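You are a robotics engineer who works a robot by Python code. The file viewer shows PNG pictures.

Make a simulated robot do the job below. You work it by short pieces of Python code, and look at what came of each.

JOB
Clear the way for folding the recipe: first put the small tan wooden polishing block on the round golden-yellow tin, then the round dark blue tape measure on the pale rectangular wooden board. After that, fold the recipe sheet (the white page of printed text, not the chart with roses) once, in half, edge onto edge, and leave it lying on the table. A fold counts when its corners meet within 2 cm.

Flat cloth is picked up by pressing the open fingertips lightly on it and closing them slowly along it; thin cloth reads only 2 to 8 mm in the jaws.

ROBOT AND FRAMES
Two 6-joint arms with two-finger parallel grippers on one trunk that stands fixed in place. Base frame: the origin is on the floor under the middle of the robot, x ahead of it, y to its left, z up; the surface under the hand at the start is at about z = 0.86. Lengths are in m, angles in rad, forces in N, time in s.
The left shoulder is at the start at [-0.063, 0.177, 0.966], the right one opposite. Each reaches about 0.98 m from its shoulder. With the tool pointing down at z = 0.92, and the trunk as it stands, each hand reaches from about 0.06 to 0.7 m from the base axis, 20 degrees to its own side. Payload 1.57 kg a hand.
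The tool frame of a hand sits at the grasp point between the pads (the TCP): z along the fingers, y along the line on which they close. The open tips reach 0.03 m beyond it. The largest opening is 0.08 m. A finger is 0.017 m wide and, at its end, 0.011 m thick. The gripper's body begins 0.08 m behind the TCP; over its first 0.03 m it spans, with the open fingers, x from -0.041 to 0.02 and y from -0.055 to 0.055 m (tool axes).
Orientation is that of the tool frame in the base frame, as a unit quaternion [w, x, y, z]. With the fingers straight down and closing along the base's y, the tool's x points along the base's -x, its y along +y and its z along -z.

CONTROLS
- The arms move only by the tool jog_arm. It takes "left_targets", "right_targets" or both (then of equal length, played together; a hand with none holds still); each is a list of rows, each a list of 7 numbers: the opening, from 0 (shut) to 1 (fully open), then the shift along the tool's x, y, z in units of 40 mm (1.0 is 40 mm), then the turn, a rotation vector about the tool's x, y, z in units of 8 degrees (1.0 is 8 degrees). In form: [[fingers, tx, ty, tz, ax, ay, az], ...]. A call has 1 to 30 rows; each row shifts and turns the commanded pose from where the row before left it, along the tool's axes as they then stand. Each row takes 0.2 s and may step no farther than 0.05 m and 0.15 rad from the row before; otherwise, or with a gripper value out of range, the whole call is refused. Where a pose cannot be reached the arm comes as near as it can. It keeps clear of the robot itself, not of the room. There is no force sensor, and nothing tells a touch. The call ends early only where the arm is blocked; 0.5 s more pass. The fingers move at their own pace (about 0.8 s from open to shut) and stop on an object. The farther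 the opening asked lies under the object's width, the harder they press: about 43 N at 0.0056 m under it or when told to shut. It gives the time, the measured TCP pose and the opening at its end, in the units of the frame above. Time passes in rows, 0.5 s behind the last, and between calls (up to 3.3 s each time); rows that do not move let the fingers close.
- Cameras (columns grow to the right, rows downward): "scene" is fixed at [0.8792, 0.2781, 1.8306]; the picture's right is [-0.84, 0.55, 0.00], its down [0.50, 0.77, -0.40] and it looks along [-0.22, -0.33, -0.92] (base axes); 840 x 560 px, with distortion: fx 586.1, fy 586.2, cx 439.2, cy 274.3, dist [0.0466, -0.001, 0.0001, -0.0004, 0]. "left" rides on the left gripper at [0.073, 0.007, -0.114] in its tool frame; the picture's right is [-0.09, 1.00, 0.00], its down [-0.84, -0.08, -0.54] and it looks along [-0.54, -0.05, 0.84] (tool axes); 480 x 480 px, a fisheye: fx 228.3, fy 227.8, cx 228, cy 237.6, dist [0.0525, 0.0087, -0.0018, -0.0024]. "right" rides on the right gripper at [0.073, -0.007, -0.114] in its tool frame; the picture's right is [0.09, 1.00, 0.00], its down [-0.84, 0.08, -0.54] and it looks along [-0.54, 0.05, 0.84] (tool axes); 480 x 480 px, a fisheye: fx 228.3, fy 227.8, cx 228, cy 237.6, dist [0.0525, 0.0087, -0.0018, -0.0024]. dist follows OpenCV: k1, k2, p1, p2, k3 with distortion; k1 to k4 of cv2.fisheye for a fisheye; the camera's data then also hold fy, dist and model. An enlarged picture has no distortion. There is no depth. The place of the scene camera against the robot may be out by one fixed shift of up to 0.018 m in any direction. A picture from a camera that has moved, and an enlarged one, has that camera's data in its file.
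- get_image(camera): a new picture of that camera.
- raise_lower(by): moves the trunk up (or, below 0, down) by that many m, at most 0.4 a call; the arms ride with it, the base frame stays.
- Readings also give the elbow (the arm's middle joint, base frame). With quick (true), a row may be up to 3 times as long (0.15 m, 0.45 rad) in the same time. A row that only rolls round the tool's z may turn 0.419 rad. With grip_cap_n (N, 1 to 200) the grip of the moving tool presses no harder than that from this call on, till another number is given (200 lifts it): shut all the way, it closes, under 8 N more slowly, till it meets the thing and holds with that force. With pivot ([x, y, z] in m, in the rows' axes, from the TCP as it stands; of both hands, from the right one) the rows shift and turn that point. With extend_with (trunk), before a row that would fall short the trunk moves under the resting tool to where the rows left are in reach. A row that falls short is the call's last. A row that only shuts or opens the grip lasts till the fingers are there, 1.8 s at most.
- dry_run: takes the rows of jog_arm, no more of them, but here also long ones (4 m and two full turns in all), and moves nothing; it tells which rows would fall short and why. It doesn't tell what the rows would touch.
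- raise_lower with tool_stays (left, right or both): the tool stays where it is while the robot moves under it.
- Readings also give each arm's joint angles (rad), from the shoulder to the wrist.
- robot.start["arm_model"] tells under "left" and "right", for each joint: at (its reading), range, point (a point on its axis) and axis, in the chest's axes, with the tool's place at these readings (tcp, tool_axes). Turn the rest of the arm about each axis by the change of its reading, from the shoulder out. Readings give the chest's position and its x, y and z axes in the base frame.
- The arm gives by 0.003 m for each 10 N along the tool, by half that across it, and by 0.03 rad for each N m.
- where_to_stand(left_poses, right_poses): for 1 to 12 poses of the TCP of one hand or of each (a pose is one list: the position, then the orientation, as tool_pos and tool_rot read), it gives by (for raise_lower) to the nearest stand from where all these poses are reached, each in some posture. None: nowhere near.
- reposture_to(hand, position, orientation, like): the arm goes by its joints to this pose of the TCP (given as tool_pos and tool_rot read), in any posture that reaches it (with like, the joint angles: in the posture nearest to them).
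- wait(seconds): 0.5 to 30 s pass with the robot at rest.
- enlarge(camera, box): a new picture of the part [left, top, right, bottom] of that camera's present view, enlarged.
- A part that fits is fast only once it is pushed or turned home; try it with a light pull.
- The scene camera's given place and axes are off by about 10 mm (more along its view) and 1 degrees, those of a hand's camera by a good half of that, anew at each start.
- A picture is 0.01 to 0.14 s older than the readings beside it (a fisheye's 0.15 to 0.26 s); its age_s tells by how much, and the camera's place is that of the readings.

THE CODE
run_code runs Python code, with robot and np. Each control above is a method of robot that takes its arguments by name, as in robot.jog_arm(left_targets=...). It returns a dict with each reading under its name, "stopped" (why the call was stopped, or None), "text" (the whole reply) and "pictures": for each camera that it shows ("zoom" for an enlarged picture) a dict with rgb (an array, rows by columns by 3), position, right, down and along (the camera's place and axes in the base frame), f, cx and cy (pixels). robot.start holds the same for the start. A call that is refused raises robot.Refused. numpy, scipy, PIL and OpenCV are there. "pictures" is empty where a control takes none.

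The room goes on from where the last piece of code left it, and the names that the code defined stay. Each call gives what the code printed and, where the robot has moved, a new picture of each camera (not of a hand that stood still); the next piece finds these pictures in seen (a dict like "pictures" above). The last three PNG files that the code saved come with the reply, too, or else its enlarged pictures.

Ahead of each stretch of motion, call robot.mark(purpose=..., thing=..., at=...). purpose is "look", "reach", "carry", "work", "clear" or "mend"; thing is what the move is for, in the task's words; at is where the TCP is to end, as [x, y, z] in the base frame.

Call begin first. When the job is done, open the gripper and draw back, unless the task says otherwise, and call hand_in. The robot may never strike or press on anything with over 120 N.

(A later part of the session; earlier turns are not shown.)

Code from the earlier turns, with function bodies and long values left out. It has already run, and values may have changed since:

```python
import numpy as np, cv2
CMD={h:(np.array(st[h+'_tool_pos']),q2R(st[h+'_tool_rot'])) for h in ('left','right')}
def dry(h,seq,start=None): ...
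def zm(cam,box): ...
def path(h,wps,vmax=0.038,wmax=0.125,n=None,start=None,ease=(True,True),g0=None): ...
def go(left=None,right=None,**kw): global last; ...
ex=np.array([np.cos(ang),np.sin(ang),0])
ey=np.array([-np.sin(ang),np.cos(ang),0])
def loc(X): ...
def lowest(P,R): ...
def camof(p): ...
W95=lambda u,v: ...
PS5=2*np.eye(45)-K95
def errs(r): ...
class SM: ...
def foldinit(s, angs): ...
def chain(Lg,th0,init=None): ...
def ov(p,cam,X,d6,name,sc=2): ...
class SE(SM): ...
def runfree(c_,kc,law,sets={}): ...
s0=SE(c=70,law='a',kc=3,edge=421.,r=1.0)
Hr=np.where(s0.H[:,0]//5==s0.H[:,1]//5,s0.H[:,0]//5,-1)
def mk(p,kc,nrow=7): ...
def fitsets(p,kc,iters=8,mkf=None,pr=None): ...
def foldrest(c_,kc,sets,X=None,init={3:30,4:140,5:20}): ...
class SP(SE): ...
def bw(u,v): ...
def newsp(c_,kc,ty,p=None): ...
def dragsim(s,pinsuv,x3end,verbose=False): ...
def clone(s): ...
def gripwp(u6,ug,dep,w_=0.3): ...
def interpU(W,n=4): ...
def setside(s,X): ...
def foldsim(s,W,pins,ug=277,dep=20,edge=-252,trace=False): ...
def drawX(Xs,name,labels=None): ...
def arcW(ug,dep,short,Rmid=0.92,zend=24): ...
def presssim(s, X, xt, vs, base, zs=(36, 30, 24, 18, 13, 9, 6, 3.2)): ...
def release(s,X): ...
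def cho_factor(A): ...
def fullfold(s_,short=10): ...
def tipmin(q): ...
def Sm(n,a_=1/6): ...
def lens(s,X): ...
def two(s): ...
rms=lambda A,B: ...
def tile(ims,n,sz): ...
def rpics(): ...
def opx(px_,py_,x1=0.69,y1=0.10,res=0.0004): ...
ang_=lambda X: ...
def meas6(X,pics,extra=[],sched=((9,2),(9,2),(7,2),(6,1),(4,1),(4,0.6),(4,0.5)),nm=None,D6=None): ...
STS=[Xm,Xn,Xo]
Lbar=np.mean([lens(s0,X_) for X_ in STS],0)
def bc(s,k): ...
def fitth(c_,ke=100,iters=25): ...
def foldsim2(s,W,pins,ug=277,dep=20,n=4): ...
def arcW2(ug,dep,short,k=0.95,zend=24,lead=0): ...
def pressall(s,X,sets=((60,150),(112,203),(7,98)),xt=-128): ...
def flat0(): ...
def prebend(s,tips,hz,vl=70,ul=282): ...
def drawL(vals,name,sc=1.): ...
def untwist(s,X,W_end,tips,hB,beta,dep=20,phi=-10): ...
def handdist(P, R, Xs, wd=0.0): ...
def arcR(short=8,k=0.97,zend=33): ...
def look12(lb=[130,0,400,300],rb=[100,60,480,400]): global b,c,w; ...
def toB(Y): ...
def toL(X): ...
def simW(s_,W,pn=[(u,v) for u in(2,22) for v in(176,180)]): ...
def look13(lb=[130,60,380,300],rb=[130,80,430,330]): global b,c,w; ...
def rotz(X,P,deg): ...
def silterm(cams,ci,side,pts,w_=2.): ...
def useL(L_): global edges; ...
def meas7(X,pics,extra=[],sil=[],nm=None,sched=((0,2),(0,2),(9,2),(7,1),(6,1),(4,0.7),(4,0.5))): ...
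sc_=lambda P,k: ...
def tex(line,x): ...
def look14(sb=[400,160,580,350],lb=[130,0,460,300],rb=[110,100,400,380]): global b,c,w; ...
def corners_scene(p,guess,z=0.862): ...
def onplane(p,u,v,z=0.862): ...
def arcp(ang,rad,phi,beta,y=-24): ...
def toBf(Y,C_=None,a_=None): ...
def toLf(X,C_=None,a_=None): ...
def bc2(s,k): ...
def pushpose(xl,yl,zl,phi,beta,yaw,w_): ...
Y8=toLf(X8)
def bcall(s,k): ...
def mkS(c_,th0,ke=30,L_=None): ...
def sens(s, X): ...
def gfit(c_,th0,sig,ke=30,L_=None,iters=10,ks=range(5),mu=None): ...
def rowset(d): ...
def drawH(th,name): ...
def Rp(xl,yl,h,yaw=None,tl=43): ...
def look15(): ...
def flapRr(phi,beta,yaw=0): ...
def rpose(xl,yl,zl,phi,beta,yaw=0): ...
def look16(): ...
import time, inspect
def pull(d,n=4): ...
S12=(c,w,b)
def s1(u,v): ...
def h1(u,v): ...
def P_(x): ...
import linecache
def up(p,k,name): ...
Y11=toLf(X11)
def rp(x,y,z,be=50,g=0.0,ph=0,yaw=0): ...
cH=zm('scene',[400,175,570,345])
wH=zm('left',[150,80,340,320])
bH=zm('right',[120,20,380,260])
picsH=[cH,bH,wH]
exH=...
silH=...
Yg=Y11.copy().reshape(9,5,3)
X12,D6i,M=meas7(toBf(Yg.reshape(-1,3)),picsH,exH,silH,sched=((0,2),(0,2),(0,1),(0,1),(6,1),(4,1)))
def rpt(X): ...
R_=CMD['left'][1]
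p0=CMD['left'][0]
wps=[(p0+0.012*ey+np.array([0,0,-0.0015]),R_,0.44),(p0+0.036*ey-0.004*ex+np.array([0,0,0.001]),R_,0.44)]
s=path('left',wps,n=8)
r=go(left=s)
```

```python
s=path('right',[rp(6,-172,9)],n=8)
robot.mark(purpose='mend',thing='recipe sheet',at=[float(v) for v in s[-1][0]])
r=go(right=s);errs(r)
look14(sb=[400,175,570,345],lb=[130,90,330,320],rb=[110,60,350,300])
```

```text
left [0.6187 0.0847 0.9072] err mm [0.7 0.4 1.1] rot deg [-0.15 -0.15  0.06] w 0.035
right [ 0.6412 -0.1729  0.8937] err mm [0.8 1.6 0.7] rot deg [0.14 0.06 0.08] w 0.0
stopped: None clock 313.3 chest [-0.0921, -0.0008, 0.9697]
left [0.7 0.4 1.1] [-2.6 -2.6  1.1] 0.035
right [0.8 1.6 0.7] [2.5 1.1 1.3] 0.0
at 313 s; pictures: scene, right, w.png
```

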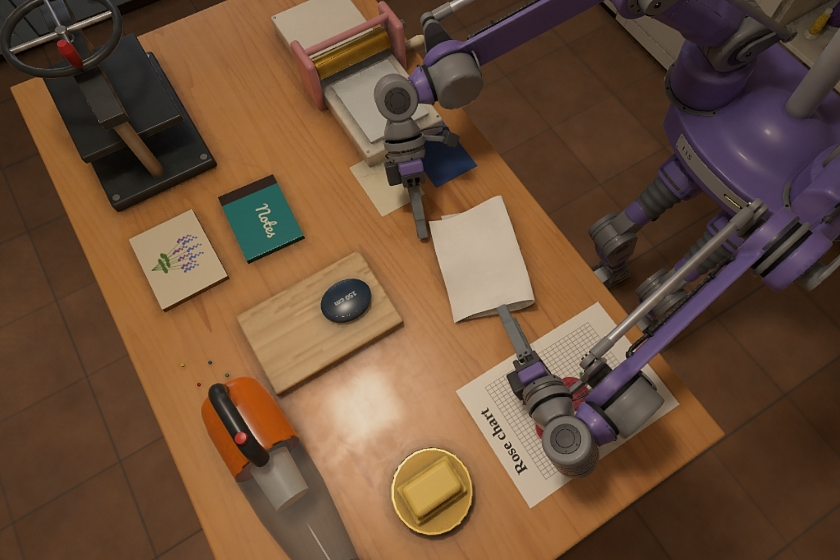

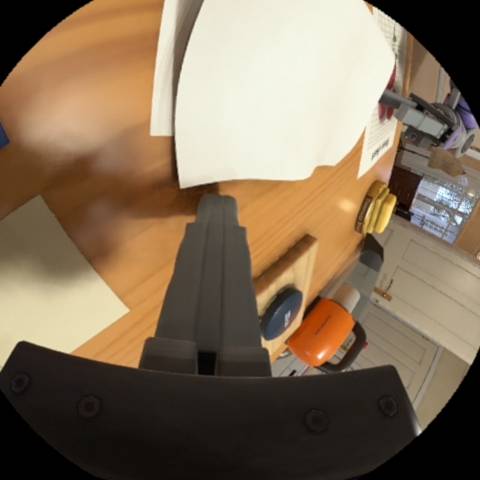

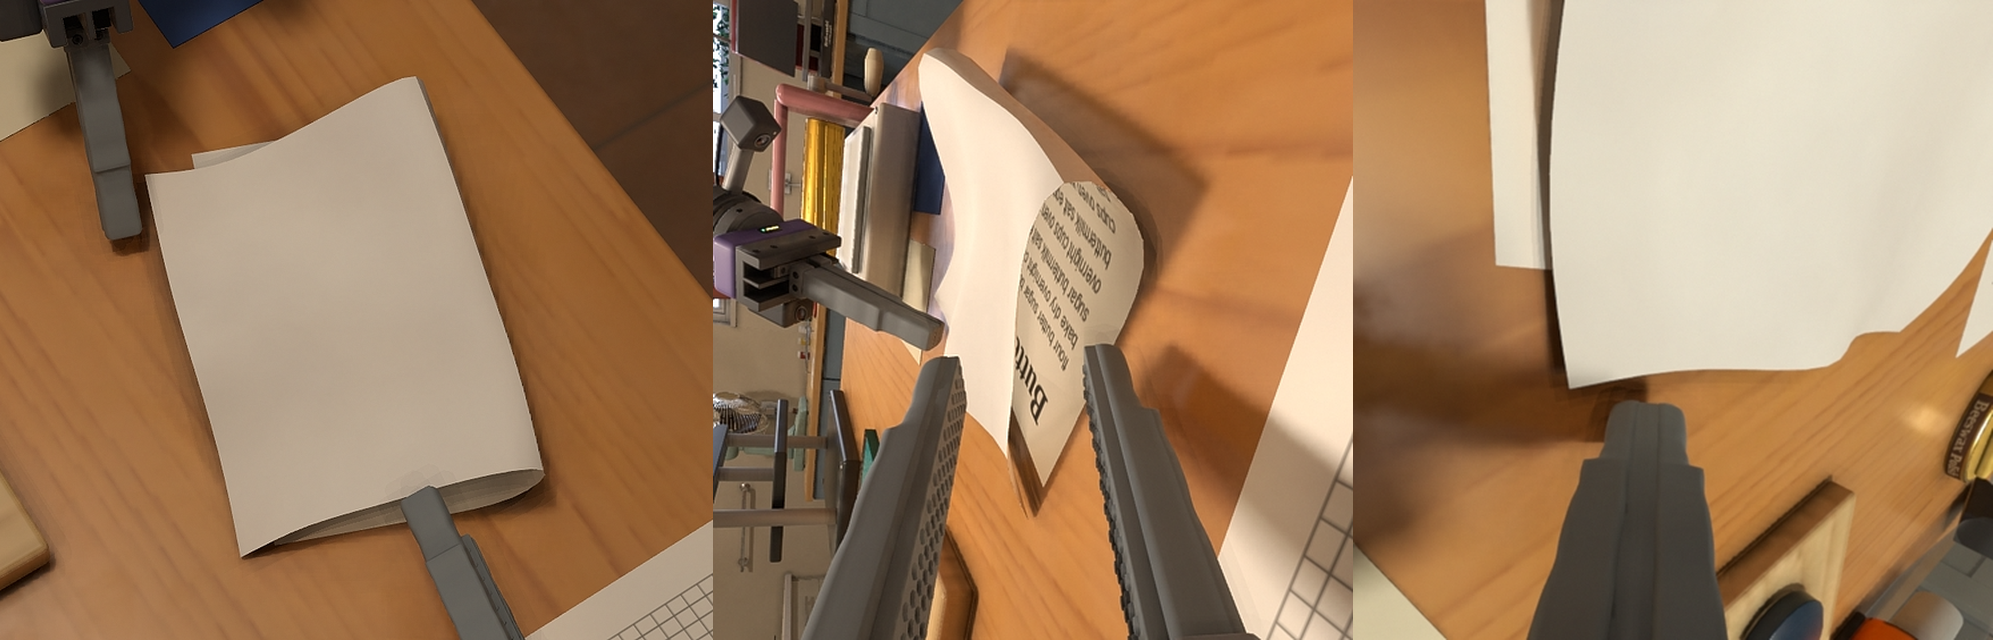

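```python
allk=[k for k in linecache.cache.keys() if k.startswith('code')]
def pl(L):
    E=s0.E;d=E[:,1]-E[:,0];L0=s0.L
    lat=np.full((9,4),np.nan);lon=np.full((8,5),np.nan);dia=np.full((8,4),np.nan)
    for (a,b_),l,l0 in zip(np.sort(E,1),L,L0):
        if b_-a==1: lat[a//5,a%5]=l-l0
        elif b_-a==5: lon[a//5,a%5]=l-l0
        else: dia[a//5,min(a%5,b_%5)]=l-l0
    print(np.hstack([lat,np.full((9,1),np.nan),np.vstack([lon,np.full((1,5),np.nan)]),np.full((9,1),np.nan),np.vstack([dia,np.full((1,4),np.nan)])]).round(1))
print(set(np.diff(np.sort(s0.E,1),axis=1).ravel()))
pl(Lbar)
for X_ in STS: print(X_[:,2].reshape(9,5).T.round(0));pl(lens(s0,X_));print(ang_(X_))
import re
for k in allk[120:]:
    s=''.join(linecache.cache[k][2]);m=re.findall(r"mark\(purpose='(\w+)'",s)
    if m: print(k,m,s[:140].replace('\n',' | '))
```

```text
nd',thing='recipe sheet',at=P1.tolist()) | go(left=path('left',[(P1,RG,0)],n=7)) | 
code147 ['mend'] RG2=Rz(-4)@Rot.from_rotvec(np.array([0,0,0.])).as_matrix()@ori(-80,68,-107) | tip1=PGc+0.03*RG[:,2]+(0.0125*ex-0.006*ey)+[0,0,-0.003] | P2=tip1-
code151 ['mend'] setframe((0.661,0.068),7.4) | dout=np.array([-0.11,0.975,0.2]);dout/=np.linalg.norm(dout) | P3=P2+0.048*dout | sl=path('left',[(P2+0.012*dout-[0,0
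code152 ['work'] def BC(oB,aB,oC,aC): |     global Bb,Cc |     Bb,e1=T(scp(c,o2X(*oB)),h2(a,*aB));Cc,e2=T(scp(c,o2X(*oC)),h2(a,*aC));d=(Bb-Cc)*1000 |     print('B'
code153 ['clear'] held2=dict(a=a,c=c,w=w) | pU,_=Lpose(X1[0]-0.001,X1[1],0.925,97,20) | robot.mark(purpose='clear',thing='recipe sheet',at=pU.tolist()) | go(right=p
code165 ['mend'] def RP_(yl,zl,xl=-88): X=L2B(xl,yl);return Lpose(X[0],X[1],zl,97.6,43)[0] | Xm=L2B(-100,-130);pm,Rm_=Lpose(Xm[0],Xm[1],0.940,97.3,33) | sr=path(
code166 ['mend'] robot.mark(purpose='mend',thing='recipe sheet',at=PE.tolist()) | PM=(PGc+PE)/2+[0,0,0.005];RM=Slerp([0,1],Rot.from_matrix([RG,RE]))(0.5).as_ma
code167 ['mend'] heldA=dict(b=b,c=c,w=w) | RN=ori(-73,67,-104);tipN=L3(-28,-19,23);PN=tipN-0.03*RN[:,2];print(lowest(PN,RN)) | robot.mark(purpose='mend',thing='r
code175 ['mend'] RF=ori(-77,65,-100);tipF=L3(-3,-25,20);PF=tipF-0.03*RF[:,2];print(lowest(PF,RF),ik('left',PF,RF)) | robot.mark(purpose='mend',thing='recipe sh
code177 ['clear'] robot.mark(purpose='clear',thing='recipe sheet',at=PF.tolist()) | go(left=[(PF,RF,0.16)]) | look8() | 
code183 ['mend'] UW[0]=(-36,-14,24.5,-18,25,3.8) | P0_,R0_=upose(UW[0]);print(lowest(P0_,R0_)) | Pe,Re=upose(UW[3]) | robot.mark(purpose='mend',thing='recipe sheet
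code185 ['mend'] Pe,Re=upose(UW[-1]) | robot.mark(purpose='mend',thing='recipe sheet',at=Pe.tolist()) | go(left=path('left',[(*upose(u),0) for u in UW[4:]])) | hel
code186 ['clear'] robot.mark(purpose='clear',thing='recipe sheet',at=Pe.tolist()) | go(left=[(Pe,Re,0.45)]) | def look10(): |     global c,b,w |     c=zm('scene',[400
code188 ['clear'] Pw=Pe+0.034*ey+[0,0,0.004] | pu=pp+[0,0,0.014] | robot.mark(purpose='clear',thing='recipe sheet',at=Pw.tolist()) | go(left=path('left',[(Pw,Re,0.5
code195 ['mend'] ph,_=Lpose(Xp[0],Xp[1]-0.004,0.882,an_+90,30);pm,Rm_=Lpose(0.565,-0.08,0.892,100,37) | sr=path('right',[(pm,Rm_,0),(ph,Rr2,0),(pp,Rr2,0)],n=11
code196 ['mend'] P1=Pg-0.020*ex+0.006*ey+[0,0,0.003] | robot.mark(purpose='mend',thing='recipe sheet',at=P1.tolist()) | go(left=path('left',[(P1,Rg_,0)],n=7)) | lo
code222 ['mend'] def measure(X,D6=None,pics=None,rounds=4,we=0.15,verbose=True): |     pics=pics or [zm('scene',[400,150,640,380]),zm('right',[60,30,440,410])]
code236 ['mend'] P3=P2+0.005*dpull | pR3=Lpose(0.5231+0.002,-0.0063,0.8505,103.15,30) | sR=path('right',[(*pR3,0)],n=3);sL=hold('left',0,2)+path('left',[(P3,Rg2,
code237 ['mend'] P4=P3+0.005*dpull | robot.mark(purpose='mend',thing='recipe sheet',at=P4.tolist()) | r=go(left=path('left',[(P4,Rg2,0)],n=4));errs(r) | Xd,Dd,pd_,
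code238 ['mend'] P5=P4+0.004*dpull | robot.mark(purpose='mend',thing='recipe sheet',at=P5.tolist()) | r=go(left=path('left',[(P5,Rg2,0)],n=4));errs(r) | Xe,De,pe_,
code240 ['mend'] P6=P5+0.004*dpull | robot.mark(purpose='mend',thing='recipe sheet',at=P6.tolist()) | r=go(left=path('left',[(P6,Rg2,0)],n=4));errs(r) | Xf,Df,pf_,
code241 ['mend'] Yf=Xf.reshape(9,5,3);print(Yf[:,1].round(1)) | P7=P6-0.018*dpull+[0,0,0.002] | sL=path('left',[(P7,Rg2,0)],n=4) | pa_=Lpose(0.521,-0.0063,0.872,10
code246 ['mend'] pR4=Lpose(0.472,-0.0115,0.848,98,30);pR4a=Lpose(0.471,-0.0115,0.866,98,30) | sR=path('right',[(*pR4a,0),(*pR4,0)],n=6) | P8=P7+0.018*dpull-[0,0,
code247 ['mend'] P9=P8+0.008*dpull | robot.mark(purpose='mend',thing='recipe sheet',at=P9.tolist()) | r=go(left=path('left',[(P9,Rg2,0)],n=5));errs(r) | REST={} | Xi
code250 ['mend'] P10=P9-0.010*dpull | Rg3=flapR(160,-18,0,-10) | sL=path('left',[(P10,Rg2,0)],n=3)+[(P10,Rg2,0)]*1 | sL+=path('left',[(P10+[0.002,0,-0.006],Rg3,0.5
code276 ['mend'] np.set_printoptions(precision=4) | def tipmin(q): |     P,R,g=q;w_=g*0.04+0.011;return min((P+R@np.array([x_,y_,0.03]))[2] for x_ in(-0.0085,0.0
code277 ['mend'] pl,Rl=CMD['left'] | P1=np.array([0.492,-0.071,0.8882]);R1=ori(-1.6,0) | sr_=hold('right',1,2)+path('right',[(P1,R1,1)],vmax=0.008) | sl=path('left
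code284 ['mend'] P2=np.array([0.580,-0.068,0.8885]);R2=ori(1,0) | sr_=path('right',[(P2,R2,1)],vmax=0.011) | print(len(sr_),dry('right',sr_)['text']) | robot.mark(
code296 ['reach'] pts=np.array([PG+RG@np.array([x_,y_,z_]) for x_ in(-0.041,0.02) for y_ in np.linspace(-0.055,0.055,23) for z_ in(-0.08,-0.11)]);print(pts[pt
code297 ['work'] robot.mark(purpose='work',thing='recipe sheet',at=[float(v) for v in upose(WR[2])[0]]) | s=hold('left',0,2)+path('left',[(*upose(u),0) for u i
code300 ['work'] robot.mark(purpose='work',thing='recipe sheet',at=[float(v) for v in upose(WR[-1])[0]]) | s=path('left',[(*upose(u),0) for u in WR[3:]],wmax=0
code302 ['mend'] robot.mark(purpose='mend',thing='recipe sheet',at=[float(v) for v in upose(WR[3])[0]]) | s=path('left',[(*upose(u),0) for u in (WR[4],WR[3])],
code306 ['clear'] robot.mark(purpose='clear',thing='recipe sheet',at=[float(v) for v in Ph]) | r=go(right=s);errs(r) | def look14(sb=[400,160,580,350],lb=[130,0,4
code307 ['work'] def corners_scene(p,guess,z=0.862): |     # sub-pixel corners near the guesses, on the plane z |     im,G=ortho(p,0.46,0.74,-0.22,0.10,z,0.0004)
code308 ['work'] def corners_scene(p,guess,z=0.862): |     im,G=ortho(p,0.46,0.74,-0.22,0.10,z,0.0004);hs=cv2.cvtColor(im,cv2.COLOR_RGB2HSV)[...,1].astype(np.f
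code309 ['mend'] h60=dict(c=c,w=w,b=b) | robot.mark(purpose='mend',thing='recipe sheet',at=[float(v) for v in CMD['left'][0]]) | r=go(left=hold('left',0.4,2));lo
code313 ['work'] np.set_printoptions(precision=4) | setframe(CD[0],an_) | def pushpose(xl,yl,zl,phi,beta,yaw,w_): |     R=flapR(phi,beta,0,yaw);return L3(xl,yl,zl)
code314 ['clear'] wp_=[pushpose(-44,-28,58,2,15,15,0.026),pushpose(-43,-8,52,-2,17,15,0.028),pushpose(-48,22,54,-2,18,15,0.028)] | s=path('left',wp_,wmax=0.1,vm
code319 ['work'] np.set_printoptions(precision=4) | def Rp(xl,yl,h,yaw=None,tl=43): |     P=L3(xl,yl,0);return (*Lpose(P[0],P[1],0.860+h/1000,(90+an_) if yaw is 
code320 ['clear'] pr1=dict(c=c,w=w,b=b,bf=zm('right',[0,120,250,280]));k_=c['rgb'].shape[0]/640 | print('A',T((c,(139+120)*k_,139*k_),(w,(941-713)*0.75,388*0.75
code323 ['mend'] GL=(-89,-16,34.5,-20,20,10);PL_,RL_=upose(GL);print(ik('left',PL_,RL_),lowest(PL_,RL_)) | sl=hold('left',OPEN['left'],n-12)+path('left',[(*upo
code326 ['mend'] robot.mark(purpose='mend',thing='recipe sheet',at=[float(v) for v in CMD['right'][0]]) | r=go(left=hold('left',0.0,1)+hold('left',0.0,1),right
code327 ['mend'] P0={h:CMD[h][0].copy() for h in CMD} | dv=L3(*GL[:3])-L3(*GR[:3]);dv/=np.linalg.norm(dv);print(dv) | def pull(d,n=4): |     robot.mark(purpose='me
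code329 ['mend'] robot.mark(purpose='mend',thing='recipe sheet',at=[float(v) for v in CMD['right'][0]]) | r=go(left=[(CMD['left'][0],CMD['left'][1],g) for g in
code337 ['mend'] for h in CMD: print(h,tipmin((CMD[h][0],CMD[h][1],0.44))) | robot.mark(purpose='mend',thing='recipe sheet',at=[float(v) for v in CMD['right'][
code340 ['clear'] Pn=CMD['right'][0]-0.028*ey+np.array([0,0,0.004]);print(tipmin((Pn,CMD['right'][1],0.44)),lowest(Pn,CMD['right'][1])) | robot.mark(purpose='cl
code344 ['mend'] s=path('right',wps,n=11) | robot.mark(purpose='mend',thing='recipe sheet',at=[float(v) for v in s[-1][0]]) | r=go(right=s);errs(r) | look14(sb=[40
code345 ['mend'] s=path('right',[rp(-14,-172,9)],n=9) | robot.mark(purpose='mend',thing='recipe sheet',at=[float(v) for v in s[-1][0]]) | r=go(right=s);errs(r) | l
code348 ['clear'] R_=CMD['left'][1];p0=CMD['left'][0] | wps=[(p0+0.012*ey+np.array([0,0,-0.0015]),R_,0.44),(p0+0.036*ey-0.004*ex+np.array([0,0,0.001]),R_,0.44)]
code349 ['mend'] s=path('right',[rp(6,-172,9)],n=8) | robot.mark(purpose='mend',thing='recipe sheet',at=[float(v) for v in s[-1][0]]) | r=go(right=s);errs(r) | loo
at 313 s; pictures: none, as the robot has not moved
```

```python
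print(set(np.diff(np.sort(s0.E,1),axis=1).ravel()))
pl(Lbar)
for X_ in STS: print(X_[:,2].reshape(9,5).T.round(0));pl(lens(s0,X_));print(ang_(X_))
```

```text
{np.int64(1), np.int64(4), np.int64(5)}
[[ 0.  -0.4 -0.7 -0.1  nan -0.4 -0.2 -0.3 -0.3 -0.2  nan -0.4 -0.6 -0.5 -0.2]
 [-0.2 -0.4 -0.9  0.2  nan -0.  -0.3 -0.1 -0.2 -0.3  nan -0.3 -0.3 -0.7 -0.5]
 [-0.5 -0.1 -0.6 -0.1  nan  0.  -0.3 -0.3 -0.3 -0.1  nan -0.3 -0.5 -0.6 -0.6]
 [-0.3 -0.4 -0.6  0.1  nan -0.6 -1.4 -0.6  0.3 -0.2  nan -0.5 -0.9 -0.3 -0.3]
 [-0.6 -0.7 -0.  -0.   nan -1.3 -0.5 -2.3  0.  -0.1  nan -1.5 -1.3 -1.2  0.1]
 [-1.9 -1.3 -1.1 -0.2  nan -0.1 -0.4  0.4  0.8  0.   nan -1.3 -2.5 -1.3 -0. ]
 [-2.4 -2.1 -1.6 -0.1  nan -0.2  0.   0.1 -0.3 -0.3  nan -0.8 -3.6  0.1  0.1]
 [-1.2 -0.6  0.3 -0.1  nan  0.1  0.1 -0.4 -0.3 -0.4  nan  0.1 -0.7  0.2  0.3]
 [-0.2  0.2  0.1 -0.3  nan  nan  nan  nan  nan  nan  nan  nan  nan  nan  nan]]
[[  1.   1.   2.   6.   9.  12.  20.  16.  13.]
 [  6.   9.  13.   7.   3.   3.  14.   7.   0.]
 [ 12.  16.   7.   3.   2.   6.   0. -18. -28.]
 [ 17.  17.  13.   4.   3.   9.  -2. -22. -35.]
 [ 13.  16.  16.  11.   8.   9.  -4. -23. -40.]]
[[-0.2 -0.5 -0.8 -0.4  nan -0.5 -0.2 -0.3 -0.2 -0.7  nan -0.4 -0.7 -0.6 -0.8]
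 [-0.4 -0.4 -1.   0.4  nan -0.1 -0.3  0.1 -0.1 -0.3  nan -0.3 -0.4 -0.6 -0.2]
 [-0.5  0.1 -0.7 -0.1  nan  0.2 -0.2 -0.4 -0.3 -0.1  nan -0.3 -0.5 -0.8 -0.5]
 [-0.6 -0.5 -0.8  0.1  nan -0.8 -1.6 -0.5  0.2 -0.3  nan -0.6 -0.9 -0.6 -0.6]
 [-0.8 -0.8 -0.3 -0.3  nan -1.3 -0.4 -2.2 -0.3 -0.   nan -1.4 -1.4 -1.5 -0.3]
 [-2.  -1.5 -1.2 -0.5  nan -0.1 -0.6  0.3  0.7 -0.2  nan -1.5 -2.6 -1.3 -0.2]
 [-2.5 -2.1 -1.9 -0.2  nan -0.1 -0.1 -0.4 -0.5 -0.9  nan -1.  -3.6  0.   0.1]
 [-1.7 -0.8  0.2 -0.3  nan -0.2 -0.2 -0.8 -0.7 -1.3  nan  0.5 -0.5  0.4  0.7]
 [-0.3 -0.1 -0.2 -0.9  nan  nan  nan  nan  nan  nan  nan  nan  nan  nan  nan]]
 v1[ -2  -1 -16 -12] v2[ -1   6   0 -13] v3[13 -1 13  5] v4[13  2  8 15] v5[ 12  10 -18 -18] v6[-23  -2 -14 -14] v7[ 5 20 19 10] other 30
[[  4.   3.   3.   4.  10.  16.  25.  12.  -6.]
 [  1.   1.   1.   1.   2.   4.  17.   3.  -9.]
 [  2.   4.   1.   1.   2.   8.   5. -19. -33.]
 [  3.   4.   1.   1.   2.  12.  -1. -25. -42.]
 [  2.   5.   7.   9.  12.   9.  -7. -28. -49.]]
[[ 0.3 -0.3 -0.5 -0.   nan -0.6 -0.3 -0.2 -0.4 -0.3  nan -0.3 -0.5 -0.4 -0.1]
 [-0.1 -0.3 -1.   0.2  nan -0.1 -0.1 -0.2 -0.1 -0.1  nan -0.2 -0.2 -0.7 -0.6]
 [-0.5 -0.1 -0.5 -0.1  nan  0.1 -0.5 -0.1 -0.2 -0.2  nan -0.4 -0.5 -0.4 -0.6]
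 [-0.3 -0.3 -0.5 -0.   nan -0.5 -1.3 -0.7  0.2 -0.2  nan -0.6 -0.9 -0.3 -0.4]
 [-0.6 -0.6  0.2  0.1  nan -1.3 -0.5 -2.3  0.3 -0.   nan -1.6 -1.2 -1.   0.3]
 [-1.9 -1.2 -0.9  0.   nan -0.1 -0.3  0.6  0.9  0.1  nan -1.3 -2.4 -1.2  0.2]
 [-2.3 -2.  -1.5  0.   nan -0.3  0.4  0.4 -0.2 -0.   nan -0.8 -3.5  0.1  0.1]
 [-0.8 -0.7  0.3  0.1  nan  0.1  0.1 -0.2 -0.1 -0.   nan  0.1 -0.6  0.1  0.1]
 [ 0.3  0.4  0.2  0.   nan  nan  nan  nan  nan  nan  nan  nan  nan  nan  nan]]
 v1[  0  -5  -8 -10] v2[ 3  6  5 -3] v3[ 9  1  1 -2] v4[ 7  3 10 12] v5[ 11   9 -22 -16] v6[-41 -16 -19 -14] v7[-9 20 18  7] other 31
[[  2.   1.   1.   2.   8.  16.  29.  24.  14.]
 [  1.   1.   1.   1.   2.   5.  20.  18.  15.]
 [  1.   4.   1.   1.   2.   8.   9.  -5. -10.]
 [  3.   4.   2.   1.   2.  15.  10.  -5. -14.]
 [  3.   5.   6.   8.  12.  17.  11.  -3.  -9.]]
[[-0.1 -0.3 -0.8  0.2  nan -0.2 -0.2 -0.3 -0.2  0.4  nan -0.4 -0.5 -0.5  0.2]
 [-0.2 -0.4 -0.8  0.1  nan  0.1 -0.3 -0.  -0.3 -0.4  nan -0.2 -0.2 -0.7 -0.7]
 [-0.5 -0.2 -0.6 -0.1  nan -0.3 -0.4 -0.4 -0.3 -0.1  nan -0.3 -0.6 -0.5 -0.7]
 [-0.2 -0.4 -0.4  0.2  nan -0.5 -1.4 -0.6  0.5 -0.2  nan -0.5 -1.  -0.1 -0.1]
 [-0.5 -0.7  0.1  0.2  nan -1.4 -0.5 -2.4  0.1 -0.1  nan -1.6 -1.3 -1.2  0.4]
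 [-1.7 -1.2 -1.1 -0.   nan -0.  -0.4  0.2  0.8  0.2  nan -1.2 -2.5 -1.3  0.1]
 [-2.5 -2.1 -1.5 -0.2  nan -0.2 -0.1  0.3 -0.3  0.1  nan -0.8 -3.6  0.2 -0. ]
 [-1.  -0.2  0.4 -0.2  nan  0.4  0.2 -0.3 -0.1  0.   nan -0.3 -1.   0.1  0. ]
 [-0.5  0.3  0.1 -0.   nan  nan  nan  nan  nan  nan  nan  nan  nan  nan  nan]]
 v1[-1 -5 -8 -6] v2[ 2  6  5 -3] v3[ 9  1  2 -1] v4[11  3  8 15] v5[ 16  15 -19 -18] v6[-33  -5 -14 -13] v7[-12  17  16   8] other 29
at 313 s; pictures: none, as the robot has not moved
```

```python
up(S12[0],2,'o1.png');print(S12[0]['rgb'].shape)
```

```text
(564, 840, 3)
at 313 s; pictures: o1.png
```

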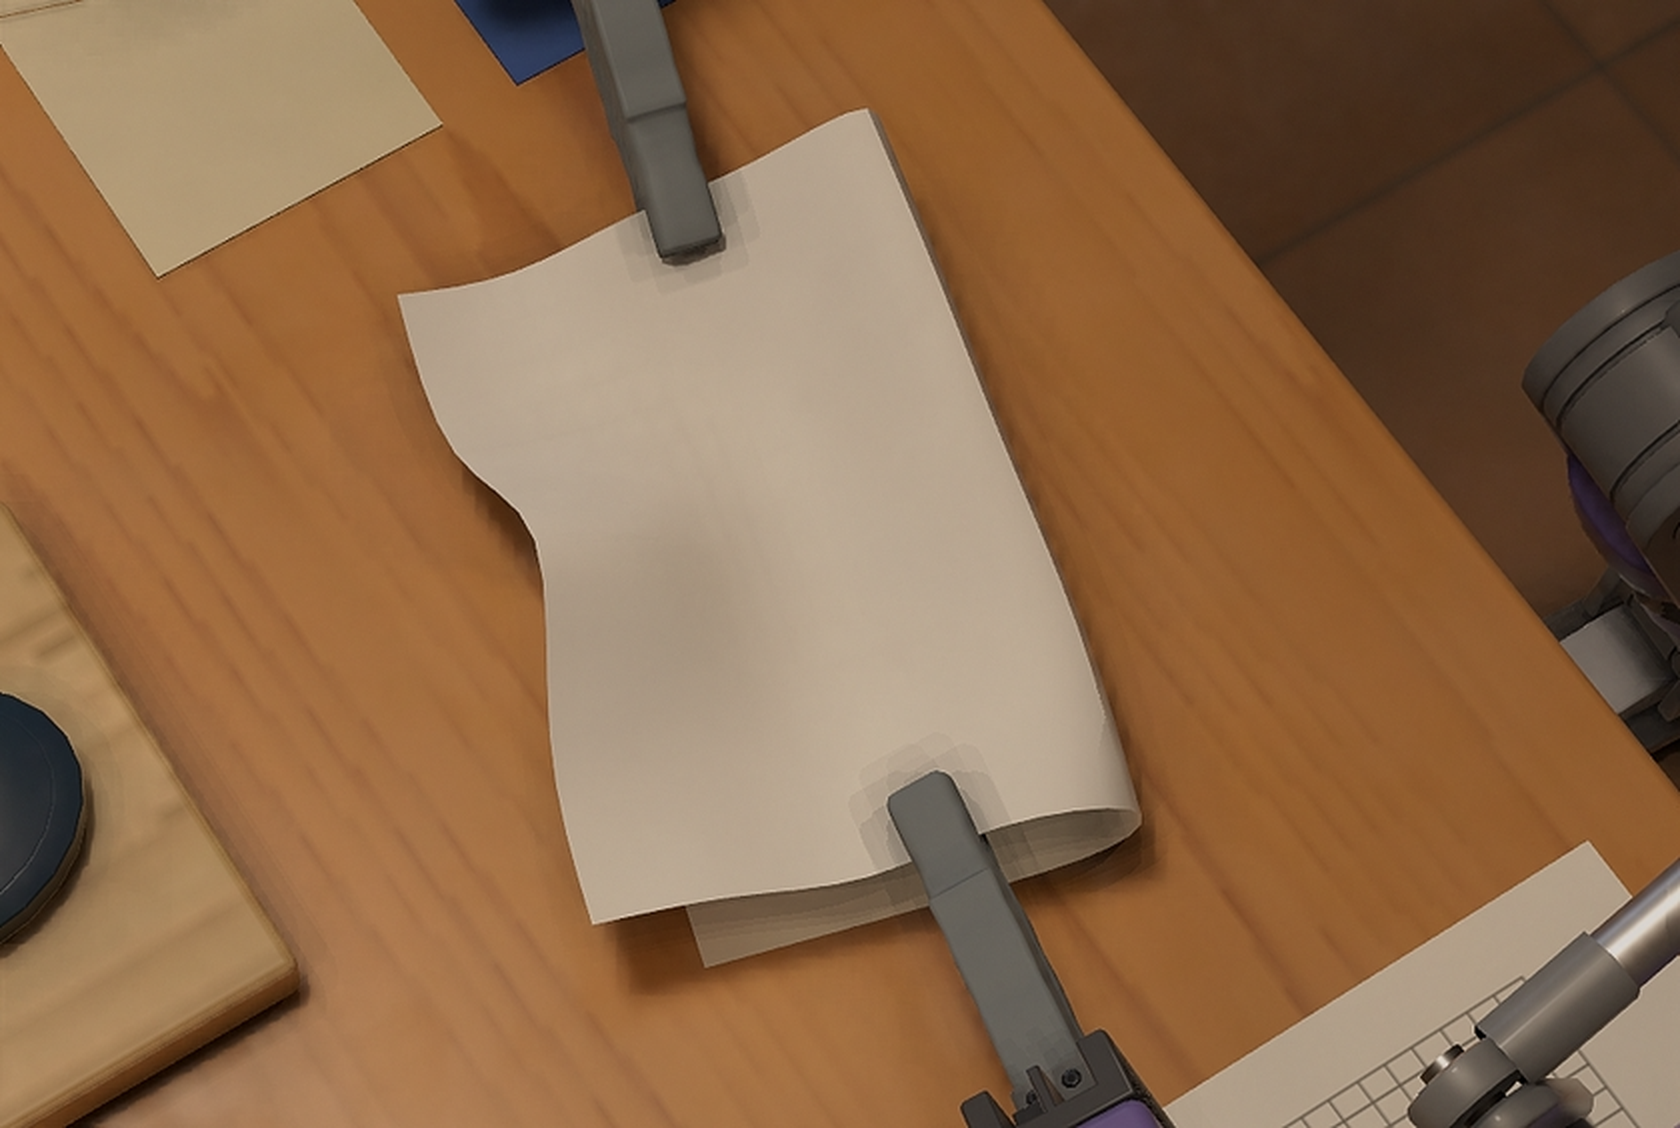

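```python
p=S12[0]
a1=(onplane(p,*sc_([905,865],2),0.897)+onplane(p,*sc_([980,833],2),0.903))/2
a2=(onplane(p,*sc_([645,210],2),0.897)+onplane(p,*sc_([710,183],2),0.897))/2
print(loc(a1),loc(a2),np.linalg.norm(a1-a2))
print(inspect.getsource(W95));print(PS5.shape);
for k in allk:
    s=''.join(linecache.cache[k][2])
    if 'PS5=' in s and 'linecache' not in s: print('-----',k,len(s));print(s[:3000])
```

```text
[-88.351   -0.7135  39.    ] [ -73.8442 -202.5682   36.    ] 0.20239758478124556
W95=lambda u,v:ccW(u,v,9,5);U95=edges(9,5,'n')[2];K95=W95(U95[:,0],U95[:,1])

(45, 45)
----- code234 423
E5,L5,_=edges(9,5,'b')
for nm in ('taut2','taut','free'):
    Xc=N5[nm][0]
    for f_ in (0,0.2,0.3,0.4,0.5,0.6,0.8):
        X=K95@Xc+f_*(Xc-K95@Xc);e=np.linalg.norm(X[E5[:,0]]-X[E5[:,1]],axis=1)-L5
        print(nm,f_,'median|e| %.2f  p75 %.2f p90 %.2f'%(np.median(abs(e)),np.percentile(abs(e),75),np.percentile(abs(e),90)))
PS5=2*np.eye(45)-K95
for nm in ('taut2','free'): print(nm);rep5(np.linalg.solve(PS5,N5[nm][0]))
at 313 s; pictures: none, as the robot has not moved
```

```python
import os;print(os.cpu_count())
import shutil;print([shutil.which(x) for x in ('gcc','cc','g++','clang')])
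def mk(c_,law='a',L=None,sets={},km=(1,1,1),ke=100):
    s=SM(c=c_,law=law,kc=ke,ke=ke,r=1.0);s.L=(Lbar if L is None else L).copy()
    dd=np.abs(s.H[:,0]-s.H[:,1]);s.km=np.where(dd==1,km[0],np.where(dd==5,km[1],km[2])).astype(float)
    for row,a_ in sets.items(): s.th0[Hr==row]=np.radians(a_)
    return s
def runF(s,Y,iters=300):
    setside(s,Y);s.selfc=True;s.pins={0:(Y[0],np.array([.003,.003,0])),4:(Y[4],np.array([.003,0,0]))}
    return s.relax(Y,iters=iters)
def gp(Y): 
    e2=Y[0]-Y[4];e2[2]=0;e2/=np.linalg.norm(e2);Q=np.array([[e2[1],-e2[0],0],e2,[0,0,1]]);b_=Q@(Y[40]-Y[0]);a_=Q@(Y[44]-Y[4])
    return 'B-C %s %.0f A-D %s %.0f'%(b_.round(0),np.linalg.norm(b_),a_.round(0),np.linalg.norm(a_))
np.set_printoptions(precision=1,suppress=True,linewidth=220)
print('obs',gp(Y11),'|',gp(Y8))
t0=time.time()
for c_,sets in ((45,{}),(50,{}),(55,{}),(60,{}),(60,{4:40}),(70,{4:70}),(70,{4:70,3:35})):
    o=[]
    for Y in (Y11,Y8):
        s=mk(c_,sets=sets);Z=runF(s,Y);o.append('%s rms %.1f E %.2f'%(gp(Z),np.sqrt(((Z-Y)[20:]**2).sum(1).mean()),s.En))
    s=mk(c_,sets=sets,L=s0.L);Z=runF(s,foldinit(s,{3:50,4:100,5:40}))
    print(c_,sets,' | '.join(o),'| flat:',gp(Z),Z[[20,24,25,29],2].round(0),round(time.time()-t0))
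```

```text
2
[None, None, None, None]
obs B-C [18.  5.  3.] 19 A-D [29. 14. 10.] 34 | B-C [-6.  5.  0.] 8 A-D [12. 17. 45.] 49
45 {} B-C [-0. 25.  0.] 25 A-D [37. 30.  0.] 47 rms 10.9 E 31.77 | B-C [-36.  33.  -0.] 48 A-D [16. 39.  0.] 43 rms 24.0 E 29.95 | flat: B-C [-33.  34.   0.] 47 A-D [19. 41.  0.] 45 [ 1. 41. 35. 31.] 1
50 {} B-C [-12.  40.   0.] 42 A-D [47. 49. -0.] 68 rms 23.8 E 36.74 | B-C [-88.  47.   0.] 99 A-D [10. 71.  1.] 71 rms 50.6 E 34.72 | flat: B-C [-44.  44.   0.] 62 A-D [27. 57. -0.] 63 [ 3. 48. 38. 39.] 1
55 {} B-C [-63.  52.   0.] 82 A-D [31. 75. -0.] 81 rms 53.6 E 41.47 | B-C [-96.  48.  18.] 108 A-D [-4. 69.  2.] 70 rms 57.1 E 40.44 | flat: B-C [-35.  33.   3.] 48 A-D [19. 41. -0.] 45 [11. 46. 44. 48.] 2
60 {} B-C [-59.  58.  10.] 83 A-D [36. 80.  0.] 87 rms 55.4 E 48.32 | B-C [-78.  53.  16.] 95 A-D [14. 75.  0.] 76 rms 51.3 E 47.50 | flat: B-C [-33.  33.   6.] 47 A-D [18. 39. -0.] 43 [14. 46. 47. 52.] 3
60 {4: 40} B-C [-28.  31.   0.] 42 A-D [19. 36. -0.] 41 rms 31.9 E 35.57 | B-C [-38.  32.   8.] 50 A-D [11. 38.  0.] 39 rms 27.1 E 34.77 | flat: B-C [-31.  30.   1.] 44 A-D [15. 36. -0.] 39 [ 1. 43. 34. 40.] 3
70 {4: 70} B-C [-11.  20.   7.] 24 A-D [15. 21. -0.] 26 rms 24.4 E 34.65 | B-C [-22.  21.  14.] 34 A-D [ 7. 23.  2.] 24 rms 20.8 E 33.02 | flat: B-C [-18.  19.   3.] 26 A-D [ 8. 20.  2.] 22 [ 2. 35. 28. 36.] 3
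70 {4: 70, 3: 35} B-C [ 3. 17.  0.] 18 A-D [28. 18. -0.] 33 rms 12.0 E 27.62 | B-C [-3. 19.  5.] 20 A-D [24. 20. -0.] 32 rms 20.3 E 27.30 | flat: B-C [ 2. 19.  1.] 19 A-D [28. 20. -0.] 35 [26. 43. 36. 34.] 4
at 313 s; pictures: none, as the robot has not moved
```

```python
idx=np.arange(45).reshape(9,5)
TU=np.stack([idx[:-2].ravel(),idx[1:-1].ravel(),idx[2:].ravel()],1);TV=np.stack([idx[:,:-2].ravel(),idx[:,1:-1].ravel(),idx[:,2:].ravel()],1)
TD=np.vstack([np.stack([idx[:-2,:-2].ravel(),idx[1:-1,1:-1].ravel(),idx[2:,2:].ravel()],1),np.stack([idx[:-2,2:].ravel(),idx[1:-1,1:-1].ravel(),idx[2:,:-2].ravel()],1)])
T3=np.vstack([TU,TV,TD]);fam3=np.r_[np.zeros(len(TU),int),np.ones(len(TV),int),np.full(len(TD),2)]
def ang3(X):
    e1=X[T3[:,1]]-X[T3[:,0]];e2=X[T3[:,2]]-X[T3[:,1]];l1=np.linalg.norm(e1,axis=1)[:,None];l2=np.linalg.norm(e2,axis=1)[:,None];t1=e1/l1;t2=e2/l2
    d=t2-t1;n=np.linalg.norm(d,axis=1)+1e-9;I=np.eye(3)
    P1=(I-t1[:,:,None]*t1[:,None,:])/l1[:,:,None];P2=(I-t2[:,:,None]*t2[:,None,:])/l2[:,:,None]
    return d,n,np.stack([P1,-P1-P2,P2],1)   # dd/dx : (m,3 nodes,3,3)
class S3(SE):
    wp=[];k3=(0,0,0);pw=2.;set3=None;edgew=1.
    def ev(s,X,hess=False):
        En,G,Hh=SE.ev(s,X,hess);d,n,J=ang3(X);th=2*np.arcsin(np.clip(n/2,0,0.99999));k=np.array(s.k3)[fam3]*s.w3;u=d/n[:,None];dt=1/np.maximum(np.cos(th/2),0.02)
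        t=th-(0 if s.set3 is None else s.set3)
        if s.pw=='cos': f0,f1,f2=1-np.cos(t),np.sin(t),np.maximum(np.cos(t),0.2)
        elif s.pw=='skip':
            c0=np.cos(s.set3/2) if s.set3 is not None else 1.;q=c0-np.cos(th/2);f0=8*q*q;f1=8*q*np.sin(th/2);f2=4*np.sin(th/2)**2+np.maximum(4*q*np.cos(th/2),0)+0.01
        else: a=np.abs(t)+1e-6;f0=a**s.pw/s.pw;f1=np.sign(t)*a**(s.pw-1);f2=(s.pw-1)*(a+0.02)**(s.pw-2)
        En+=(k*f0).sum();g=np.einsum('ma,mnab->mnb',u,J);np.add.at(G,T3,(k*f1*dt)[:,None,None]*g)
        if hess:
            kt=k*np.maximum(f1*dt/n,0);kr=k*f2*dt*dt;Km=kt[:,None,None]*np.eye(3)+(kr-kt)[:,None,None]*u[:,:,None]*u[:,None,:]
            Jf=J.transpose(0,2,1,3).reshape(-1,3,9);B=np.einsum('mai,mab,mbj->mij',Jf,Km,Jf,optimize=True);ii=(T3[:,:,None]*3+np.arange(3)).reshape(-1,9)
            Hh+=np.bincount((ii[:,:,None]*135+ii[:,None,:]).ravel(),B.ravel(),135*135).reshape(135,135)
        for (W,P,w_) in s.wp:
            d=(W@X-P)*w_;En+=0.5*d@(W@X-P);G+=W[:,None]*d
            if hess: Hh+=np.kron(np.outer(W,W),np.diag(w_*np.ones(3)))
        return En,G,Hh
def mk3(ku,kv,kd=0,pw=2.,L=None,c_=1,km=(1,1,1),set4=0,ke=100):
    s=S3(c=c_,law='a',kc=ke,ke=ke,r=1.0);s.L=(Lbar if L is None else L).copy();s.k3=(ku,kv,kd);s.pw=pw;s.w3=np.ones(len(T3))
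    dd=np.abs(s.H[:,0]-s.H[:,1]);s.km=np.where(dd==1,km[0],np.where(dd==5,km[1],km[2])).astype(float)
    s.set3=np.where((fam3==0)&(T3[:,1]//5==4),np.radians(set4),0.)
    return s
t0=time.time()
for pw,ku,kvr,s4 in ((2.,1.5,0.5,0),(2.,2,0.5,0),(2.,2.5,0.5,0),(2.,3,0.5,0),(2.,2.5,1,0),(2.,3.5,0.5,0),(1.5,3,.5,0),('skip',1.5,1,0),('skip',3,1,0),('skip',3,1,70),('cos',5,.5,0),('cos',7,.5,0)):
    o=[]
    for Y in (Y11,Y8):
        s=mk3(ku,ku*kvr,pw=pw,set4=s4);Z=runF(s,Y);o.append('%s rms %.1f'%(gp(Z),np.sqrt(((Z-Y)[20:]**2).sum(1).mean())))
    s=mk3(ku,ku*kvr,pw=pw,set4=s4,L=s0.L);Z=runF(s,foldinit(s,{3:50,4:100,5:40}))
    print(pw,ku,kvr,s4,' | '.join(o),'| flat:',gp(Z),Z[[20,24,25,29],2].round(0),round(time.time()-t0))
```

```text
2.0 1.5 0.5 0 B-C [17.  7.  0.] 19 A-D [30. 13.  3.] 33 rms 3.1 | B-C [-10.   9.   3.] 14 A-D [4. 9. 2.] 10 rms 17.9 | flat: B-C [-2. -0.  2.] 3 A-D [-2. -0.  2.] 3 [22. 22. 36. 35.] 1
2.0 2 0.5 0 B-C [17.  7.  0.] 18 A-D [30. 13.  3.] 33 rms 3.3 | B-C [0. 1. 2.] 2 A-D [3. 0. 2.] 4 rms 18.6 | flat: B-C [0. 0. 2.] 2 A-D [0. 0. 2.] 2 [29. 29. 45. 45.] 1
2.0 2.5 0.5 0 B-C [ 9. 12. -0.] 15 A-D [29. 14. -0.] 33 rms 8.1 | B-C [-18.  13.   1.] 22 A-D [ 9. 15.  1.] 18 rms 16.2 | flat: B-C [1. 0. 2.] 2 A-D [1. 0. 2.] 2 [31. 31. 49. 49.] 2
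2.0 3 0.5 0 B-C [ 9. 12. -0.] 15 A-D [29. 14. -0.] 32 rms 9.1 | B-C [-19.  13.   2.] 23 A-D [ 7. 15.  2.] 17 rms 16.8 | flat: B-C [1. 0. 2.] 2 A-D [1. 0. 2.] 2 [33. 33. 52. 52.] 2
2.0 2.5 1 0 B-C [ 9. 12. -0.] 15 A-D [29. 13. -0.] 31 rms 8.7 | B-C [-0. -1.  2.] 3 A-D [ 0. -1.  2.] 2 rms 19.5 | flat: B-C [1. 0. 2.] 2 A-D [1. 0. 2.] 2 [31. 31. 49. 49.] 3
2.0 3.5 0.5 0 B-C [ 9. 11. -0.] 15 A-D [29. 14. -0.] 32 rms 9.9 | B-C [-26.  13.   1.] 29 A-D [ 1. 14.  2.] 15 rms 18.1 | flat: B-C [1. 0. 2.] 2 A-D [1. 0. 2.] 2 [33. 33. 53. 53.] 3
1.5 3 0.5 0 B-C [ 9. 12. -0.] 15 A-D [29. 13. -0.] 32 rms 8.1 | B-C [-14.   7.   2.] 16 A-D [-2.  7.  2.] 7 rms 20.7 | flat: B-C [-4.  0.  3.] 5 A-D [-4.  0.  3.] 5 [11. 11. 27. 26.] 5
skip 1.5 1 0 B-C [17.  7. -0.] 18 A-D [29. 13.  2.] 32 rms 5.2 | B-C [ 1. 12.  2.] 13 A-D [20. 13.  2.] 24 rms 24.0 | flat: B-C [20.  0.  0.] 20 A-D [21.  0.  0.] 21 [38. 38. 44. 44.] 5
skip 3 1 0 B-C [9. 9. 0.] 13 A-D [22. 13.  0.] 26 rms 9.2 | B-C [-7.  7.  5.] 11 A-D [ 9. 15.  0.] 18 rms 13.5 | flat: B-C [0. 0. 2.] 2 A-D [0. 0. 2.] 2 [35. 35. 56. 56.] 6
skip 3 1 70 B-C [ 9.  8. -0.] 12 A-D [19. 11.  2.] 22 rms 7.4 | B-C [-5.  4.  3.] 7 A-D [3. 4. 2.] 6 rms 18.6 | flat: B-C [3. 0. 2.] 3 A-D [3. 0. 2.] 3 [33. 33. 47. 46.] 6
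cos 5 0.5 0 B-C [ 9. 10. -0.] 13 A-D [27. 12. -0.] 29 rms 7.2 | B-C [-5.  2.  2.] 6 A-D [-0.  1.  2.] 2 rms 27.9 | flat: B-C [-0. -0.  2.] 2 A-D [-0. -0.  2.] 2 [1. 1. 3. 3.] 7
cos 7 0.5 0 B-C [ 9. 10. -0.] 13 A-D [27. 12. -0.] 30 rms 8.1 | B-C [-9.  6.  5.] 12 A-D [1. 6. 2.] 7 rms 14.9 | flat: B-C [-0. -0.  2.] 2 A-D [-0. -0.  2.] 2 [1. 1. 3. 3.] 7
at 313 s; pictures: none, as the robot has not moved
```

```python
def runG(s,Y,iters=400,flip=False):
    s.selfc=False;top=(np.arange(45)//5>4) if not flip else (np.arange(45)//5<4);s.r=np.where(top,2.8,1.0)
    s.pins={0:(Y[0],np.array([.003,.003,0])),4:(Y[4],np.array([.003,0,0]))}
    return s.relax(Y,iters=iters,tol=5e-6)
t0=time.time()
for pw,ku,kvr,s4 in ((2.,1.5,0.5,0),(2.,2,0.5,0),(2.,2.5,0.5,0),(2.,3,0.5,0),(2.,2,1,0),(2.,2,0.2,0),(2.,3,0.5,50),(1.5,3,.5,0),(3,1.5,1,0),('skip',1.,1,0),('skip',1.5,1,0),('skip',2,1,0),('skip',3,1,70),('cos',5,.5,0),('cos',7,.5,0)):
    o=[]
    for Y in (Y11,Y8):
        s=mk3(ku,ku*kvr,pw=pw,set4=s4);Z=runG(s,Y);o.append('%s rms %.1f it %d'%(gp(Z),np.sqrt(((Z-Y)[20:]**2).sum(1).mean()),s.it))
    s=mk3(ku,ku*kvr,pw=pw,set4=s4,L=s0.L);Z=runG(s,foldinit(s,{3:50,4:100,5:40}))
    print(pw,ku,kvr,s4,' | '.join(o),'| flat:',gp(Z),Z[[20,24,25,29],2].round(0),round(time.time()-t0))
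```

```text
2.0 1.5 0.5 0 B-C [-201.   63.    2.] 211 A-D [ -1. 209.   2.] 209 rms 136.9 it 164 | B-C [-201.   63.    2.] 211 A-D [ -1. 209.   2.] 209 rms 126.6 it 209 | flat: B-C [-40.   0.   2.] 40 A-D [-39.   0.   2.] 39 [ 1.  1. 38. 38.] 1
2.0 2 0.5 0 B-C [-195.   67.    2.] 206 A-D [  1. 201.   2.] 201 rms 133.5 it 123 | B-C [-195.   67.    2.] 206 A-D [  1. 201.   2.] 201 rms 123.1 it 139 | flat: B-C [-198.   70.    2.] 210 A-D [ -0. 210.   2.] 210 [1. 1. 3. 3.] 2
2.0 2.5 0.5 0 B-C [-198.   68.    2.] 210 A-D [ -2. 205.   2.] 205 rms 136.1 it 259 | B-C [-195.   67.    2.] 206 A-D [  1. 201.   2.] 201 rms 122.9 it 142 | flat: B-C [-198.   71.    2.] 210 A-D [ -0. 210.   2.] 210 [1. 1. 3. 3.] 4
2.0 3 0.5 0 B-C [-202.   67.   14.] 213 A-D [ -5. 208.   2.] 208 rms 138.1 it 128 | B-C [-202.   67.   14.] 213 A-D [ -5. 208.   2.] 208 rms 127.7 it 150 | flat: B-C [-178.  114.    2.] 211 A-D [ 31. 292. -30.] 295 [ 1.  4. 10.  3.] 5
2.0 2 1 0 B-C [-195.   67.    2.] 206 A-D [  1. 201.   2.] 201 rms 133.1 it 129 | B-C [-195.   67.    2.] 206 A-D [  1. 201.   2.] 201 rms 122.8 it 139 | flat: B-C [-198.   70.    2.] 210 A-D [ -0. 210.   2.] 210 [1. 1. 3. 3.] 6
2.0 2 0.2 0 B-C [-195.   67.    2.] 206 A-D [ -2. 210.   2.] 210 rms 136.5 it 153 | B-C [-195.   67.    2.] 206 A-D [ -2. 210.   2.] 210 rms 126.1 it 168 | flat: B-C [-198.   70.    2.] 210 A-D [ -0. 210.   2.] 210 [1. 1. 3. 3.] 7
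2.0 3 0.5 50 B-C [-18.   7.   2.] 20 A-D [-4.  7.  2.] 8 rms 35.9 it 135 | B-C [-18.   7.   2.] 20 A-D [-4.  7.  2.] 8 rms 20.5 it 133 | flat: B-C [-7.  0.  2.] 7 A-D [-7.  0.  2.] 7 [15. 15. 33. 33.] 8
1.5 3 0.5 0 B-C [-13.   3.   2.] 14 A-D [-7.  3.  2.] 8 rms 38.1 it 193 | B-C [-16.   5.   2.] 17 A-D [-6.  5.  2.] 7 rms 22.8 it 161 | flat: B-C [-6.  0.  2.] 6 A-D [-6.  0.  2.] 6 [10. 10. 27. 27.] 10
3 1.5 1 0 B-C [-14.  17.   2.] 23 A-D [17. 20.  2.] 26 rms 19.9 it 138 | B-C [-14.  17.   2.] 23 A-D [17. 20.  2.] 26 rms 20.5 it 136 | flat: B-C [5. 0. 2.] 5 A-D [5. 0. 2.] 6 [35. 35. 53. 53.] 11
skip 1.0 1 0 B-C [23.  2.  2.] 23 A-D [25.  1.  2.] 25 rms 14.1 it 61 | B-C [23.  2.  2.] 23 A-D [25.  1.  2.] 25 rms 33.6 it 78 | flat: B-C [26.  0.  2.] 26 A-D [26.  0.  2.] 26 [38. 38. 35. 35.] 11
skip 1.5 1 0 B-C [9. 8. 2.] 13 A-D [20.  8.  2.] 21 rms 11.1 it 112 | B-C [ 4. 12.  2.] 12 A-D [21. 12.  2.] 24 rms 24.5 it 66 | flat: B-C [17.  0.  2.] 17 A-D [17.  0.  2.] 17 [38. 38. 45. 45.] 12
skip 2 1 0 B-C [-3. 10.  2.] 11 A-D [16. 10.  2.] 19 rms 15.2 it 62 | B-C [-3. 10.  2.] 11 A-D [16. 10.  2.] 19 rms 21.7 it 80 | flat: B-C [11.  0.  2.] 11 A-D [11.  0.  2.] 12 [37. 37. 49. 49.] 12
skip 3 1 70 B-C [-9.  8.  2.] 12 A-D [5. 8. 2.] 9 rms 22.7 it 105 | B-C [-9.  8.  2.] 12 A-D [5. 8. 2.] 9 rms 17.9 it 98 | flat: B-C [3. 0. 2.] 3 A-D [3. 0. 2.] 3 [33. 33. 47. 46.] 13
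cos 5 0.5 0 B-C [-6.  2.  2.] 7 A-D [-0.  2.  2.] 2 rms 37.5 it 90 | B-C [-6.  2.  2.] 7 A-D [-0.  2.  2.] 2 rms 27.8 it 69 | flat: B-C [-0. -0.  2.] 2 A-D [-0. -0.  2.] 2 [1. 1. 3. 3.] 13
cos 7 0.5 0 B-C [225. 100.   2.] 247 A-D [284.  80.   2.] 295 rms 245.6 it 399 | B-C [-7.  2.  2.] 7 A-D [-0.  1.  2.] 2 rms 27.7 it 77 | flat: B-C [-0.  0.  2.] 2 A-D [-0.  0.  2.] 2 [1. 1. 3. 3.] 15
at 313 s; pictures: none, as the robot has not moved
```

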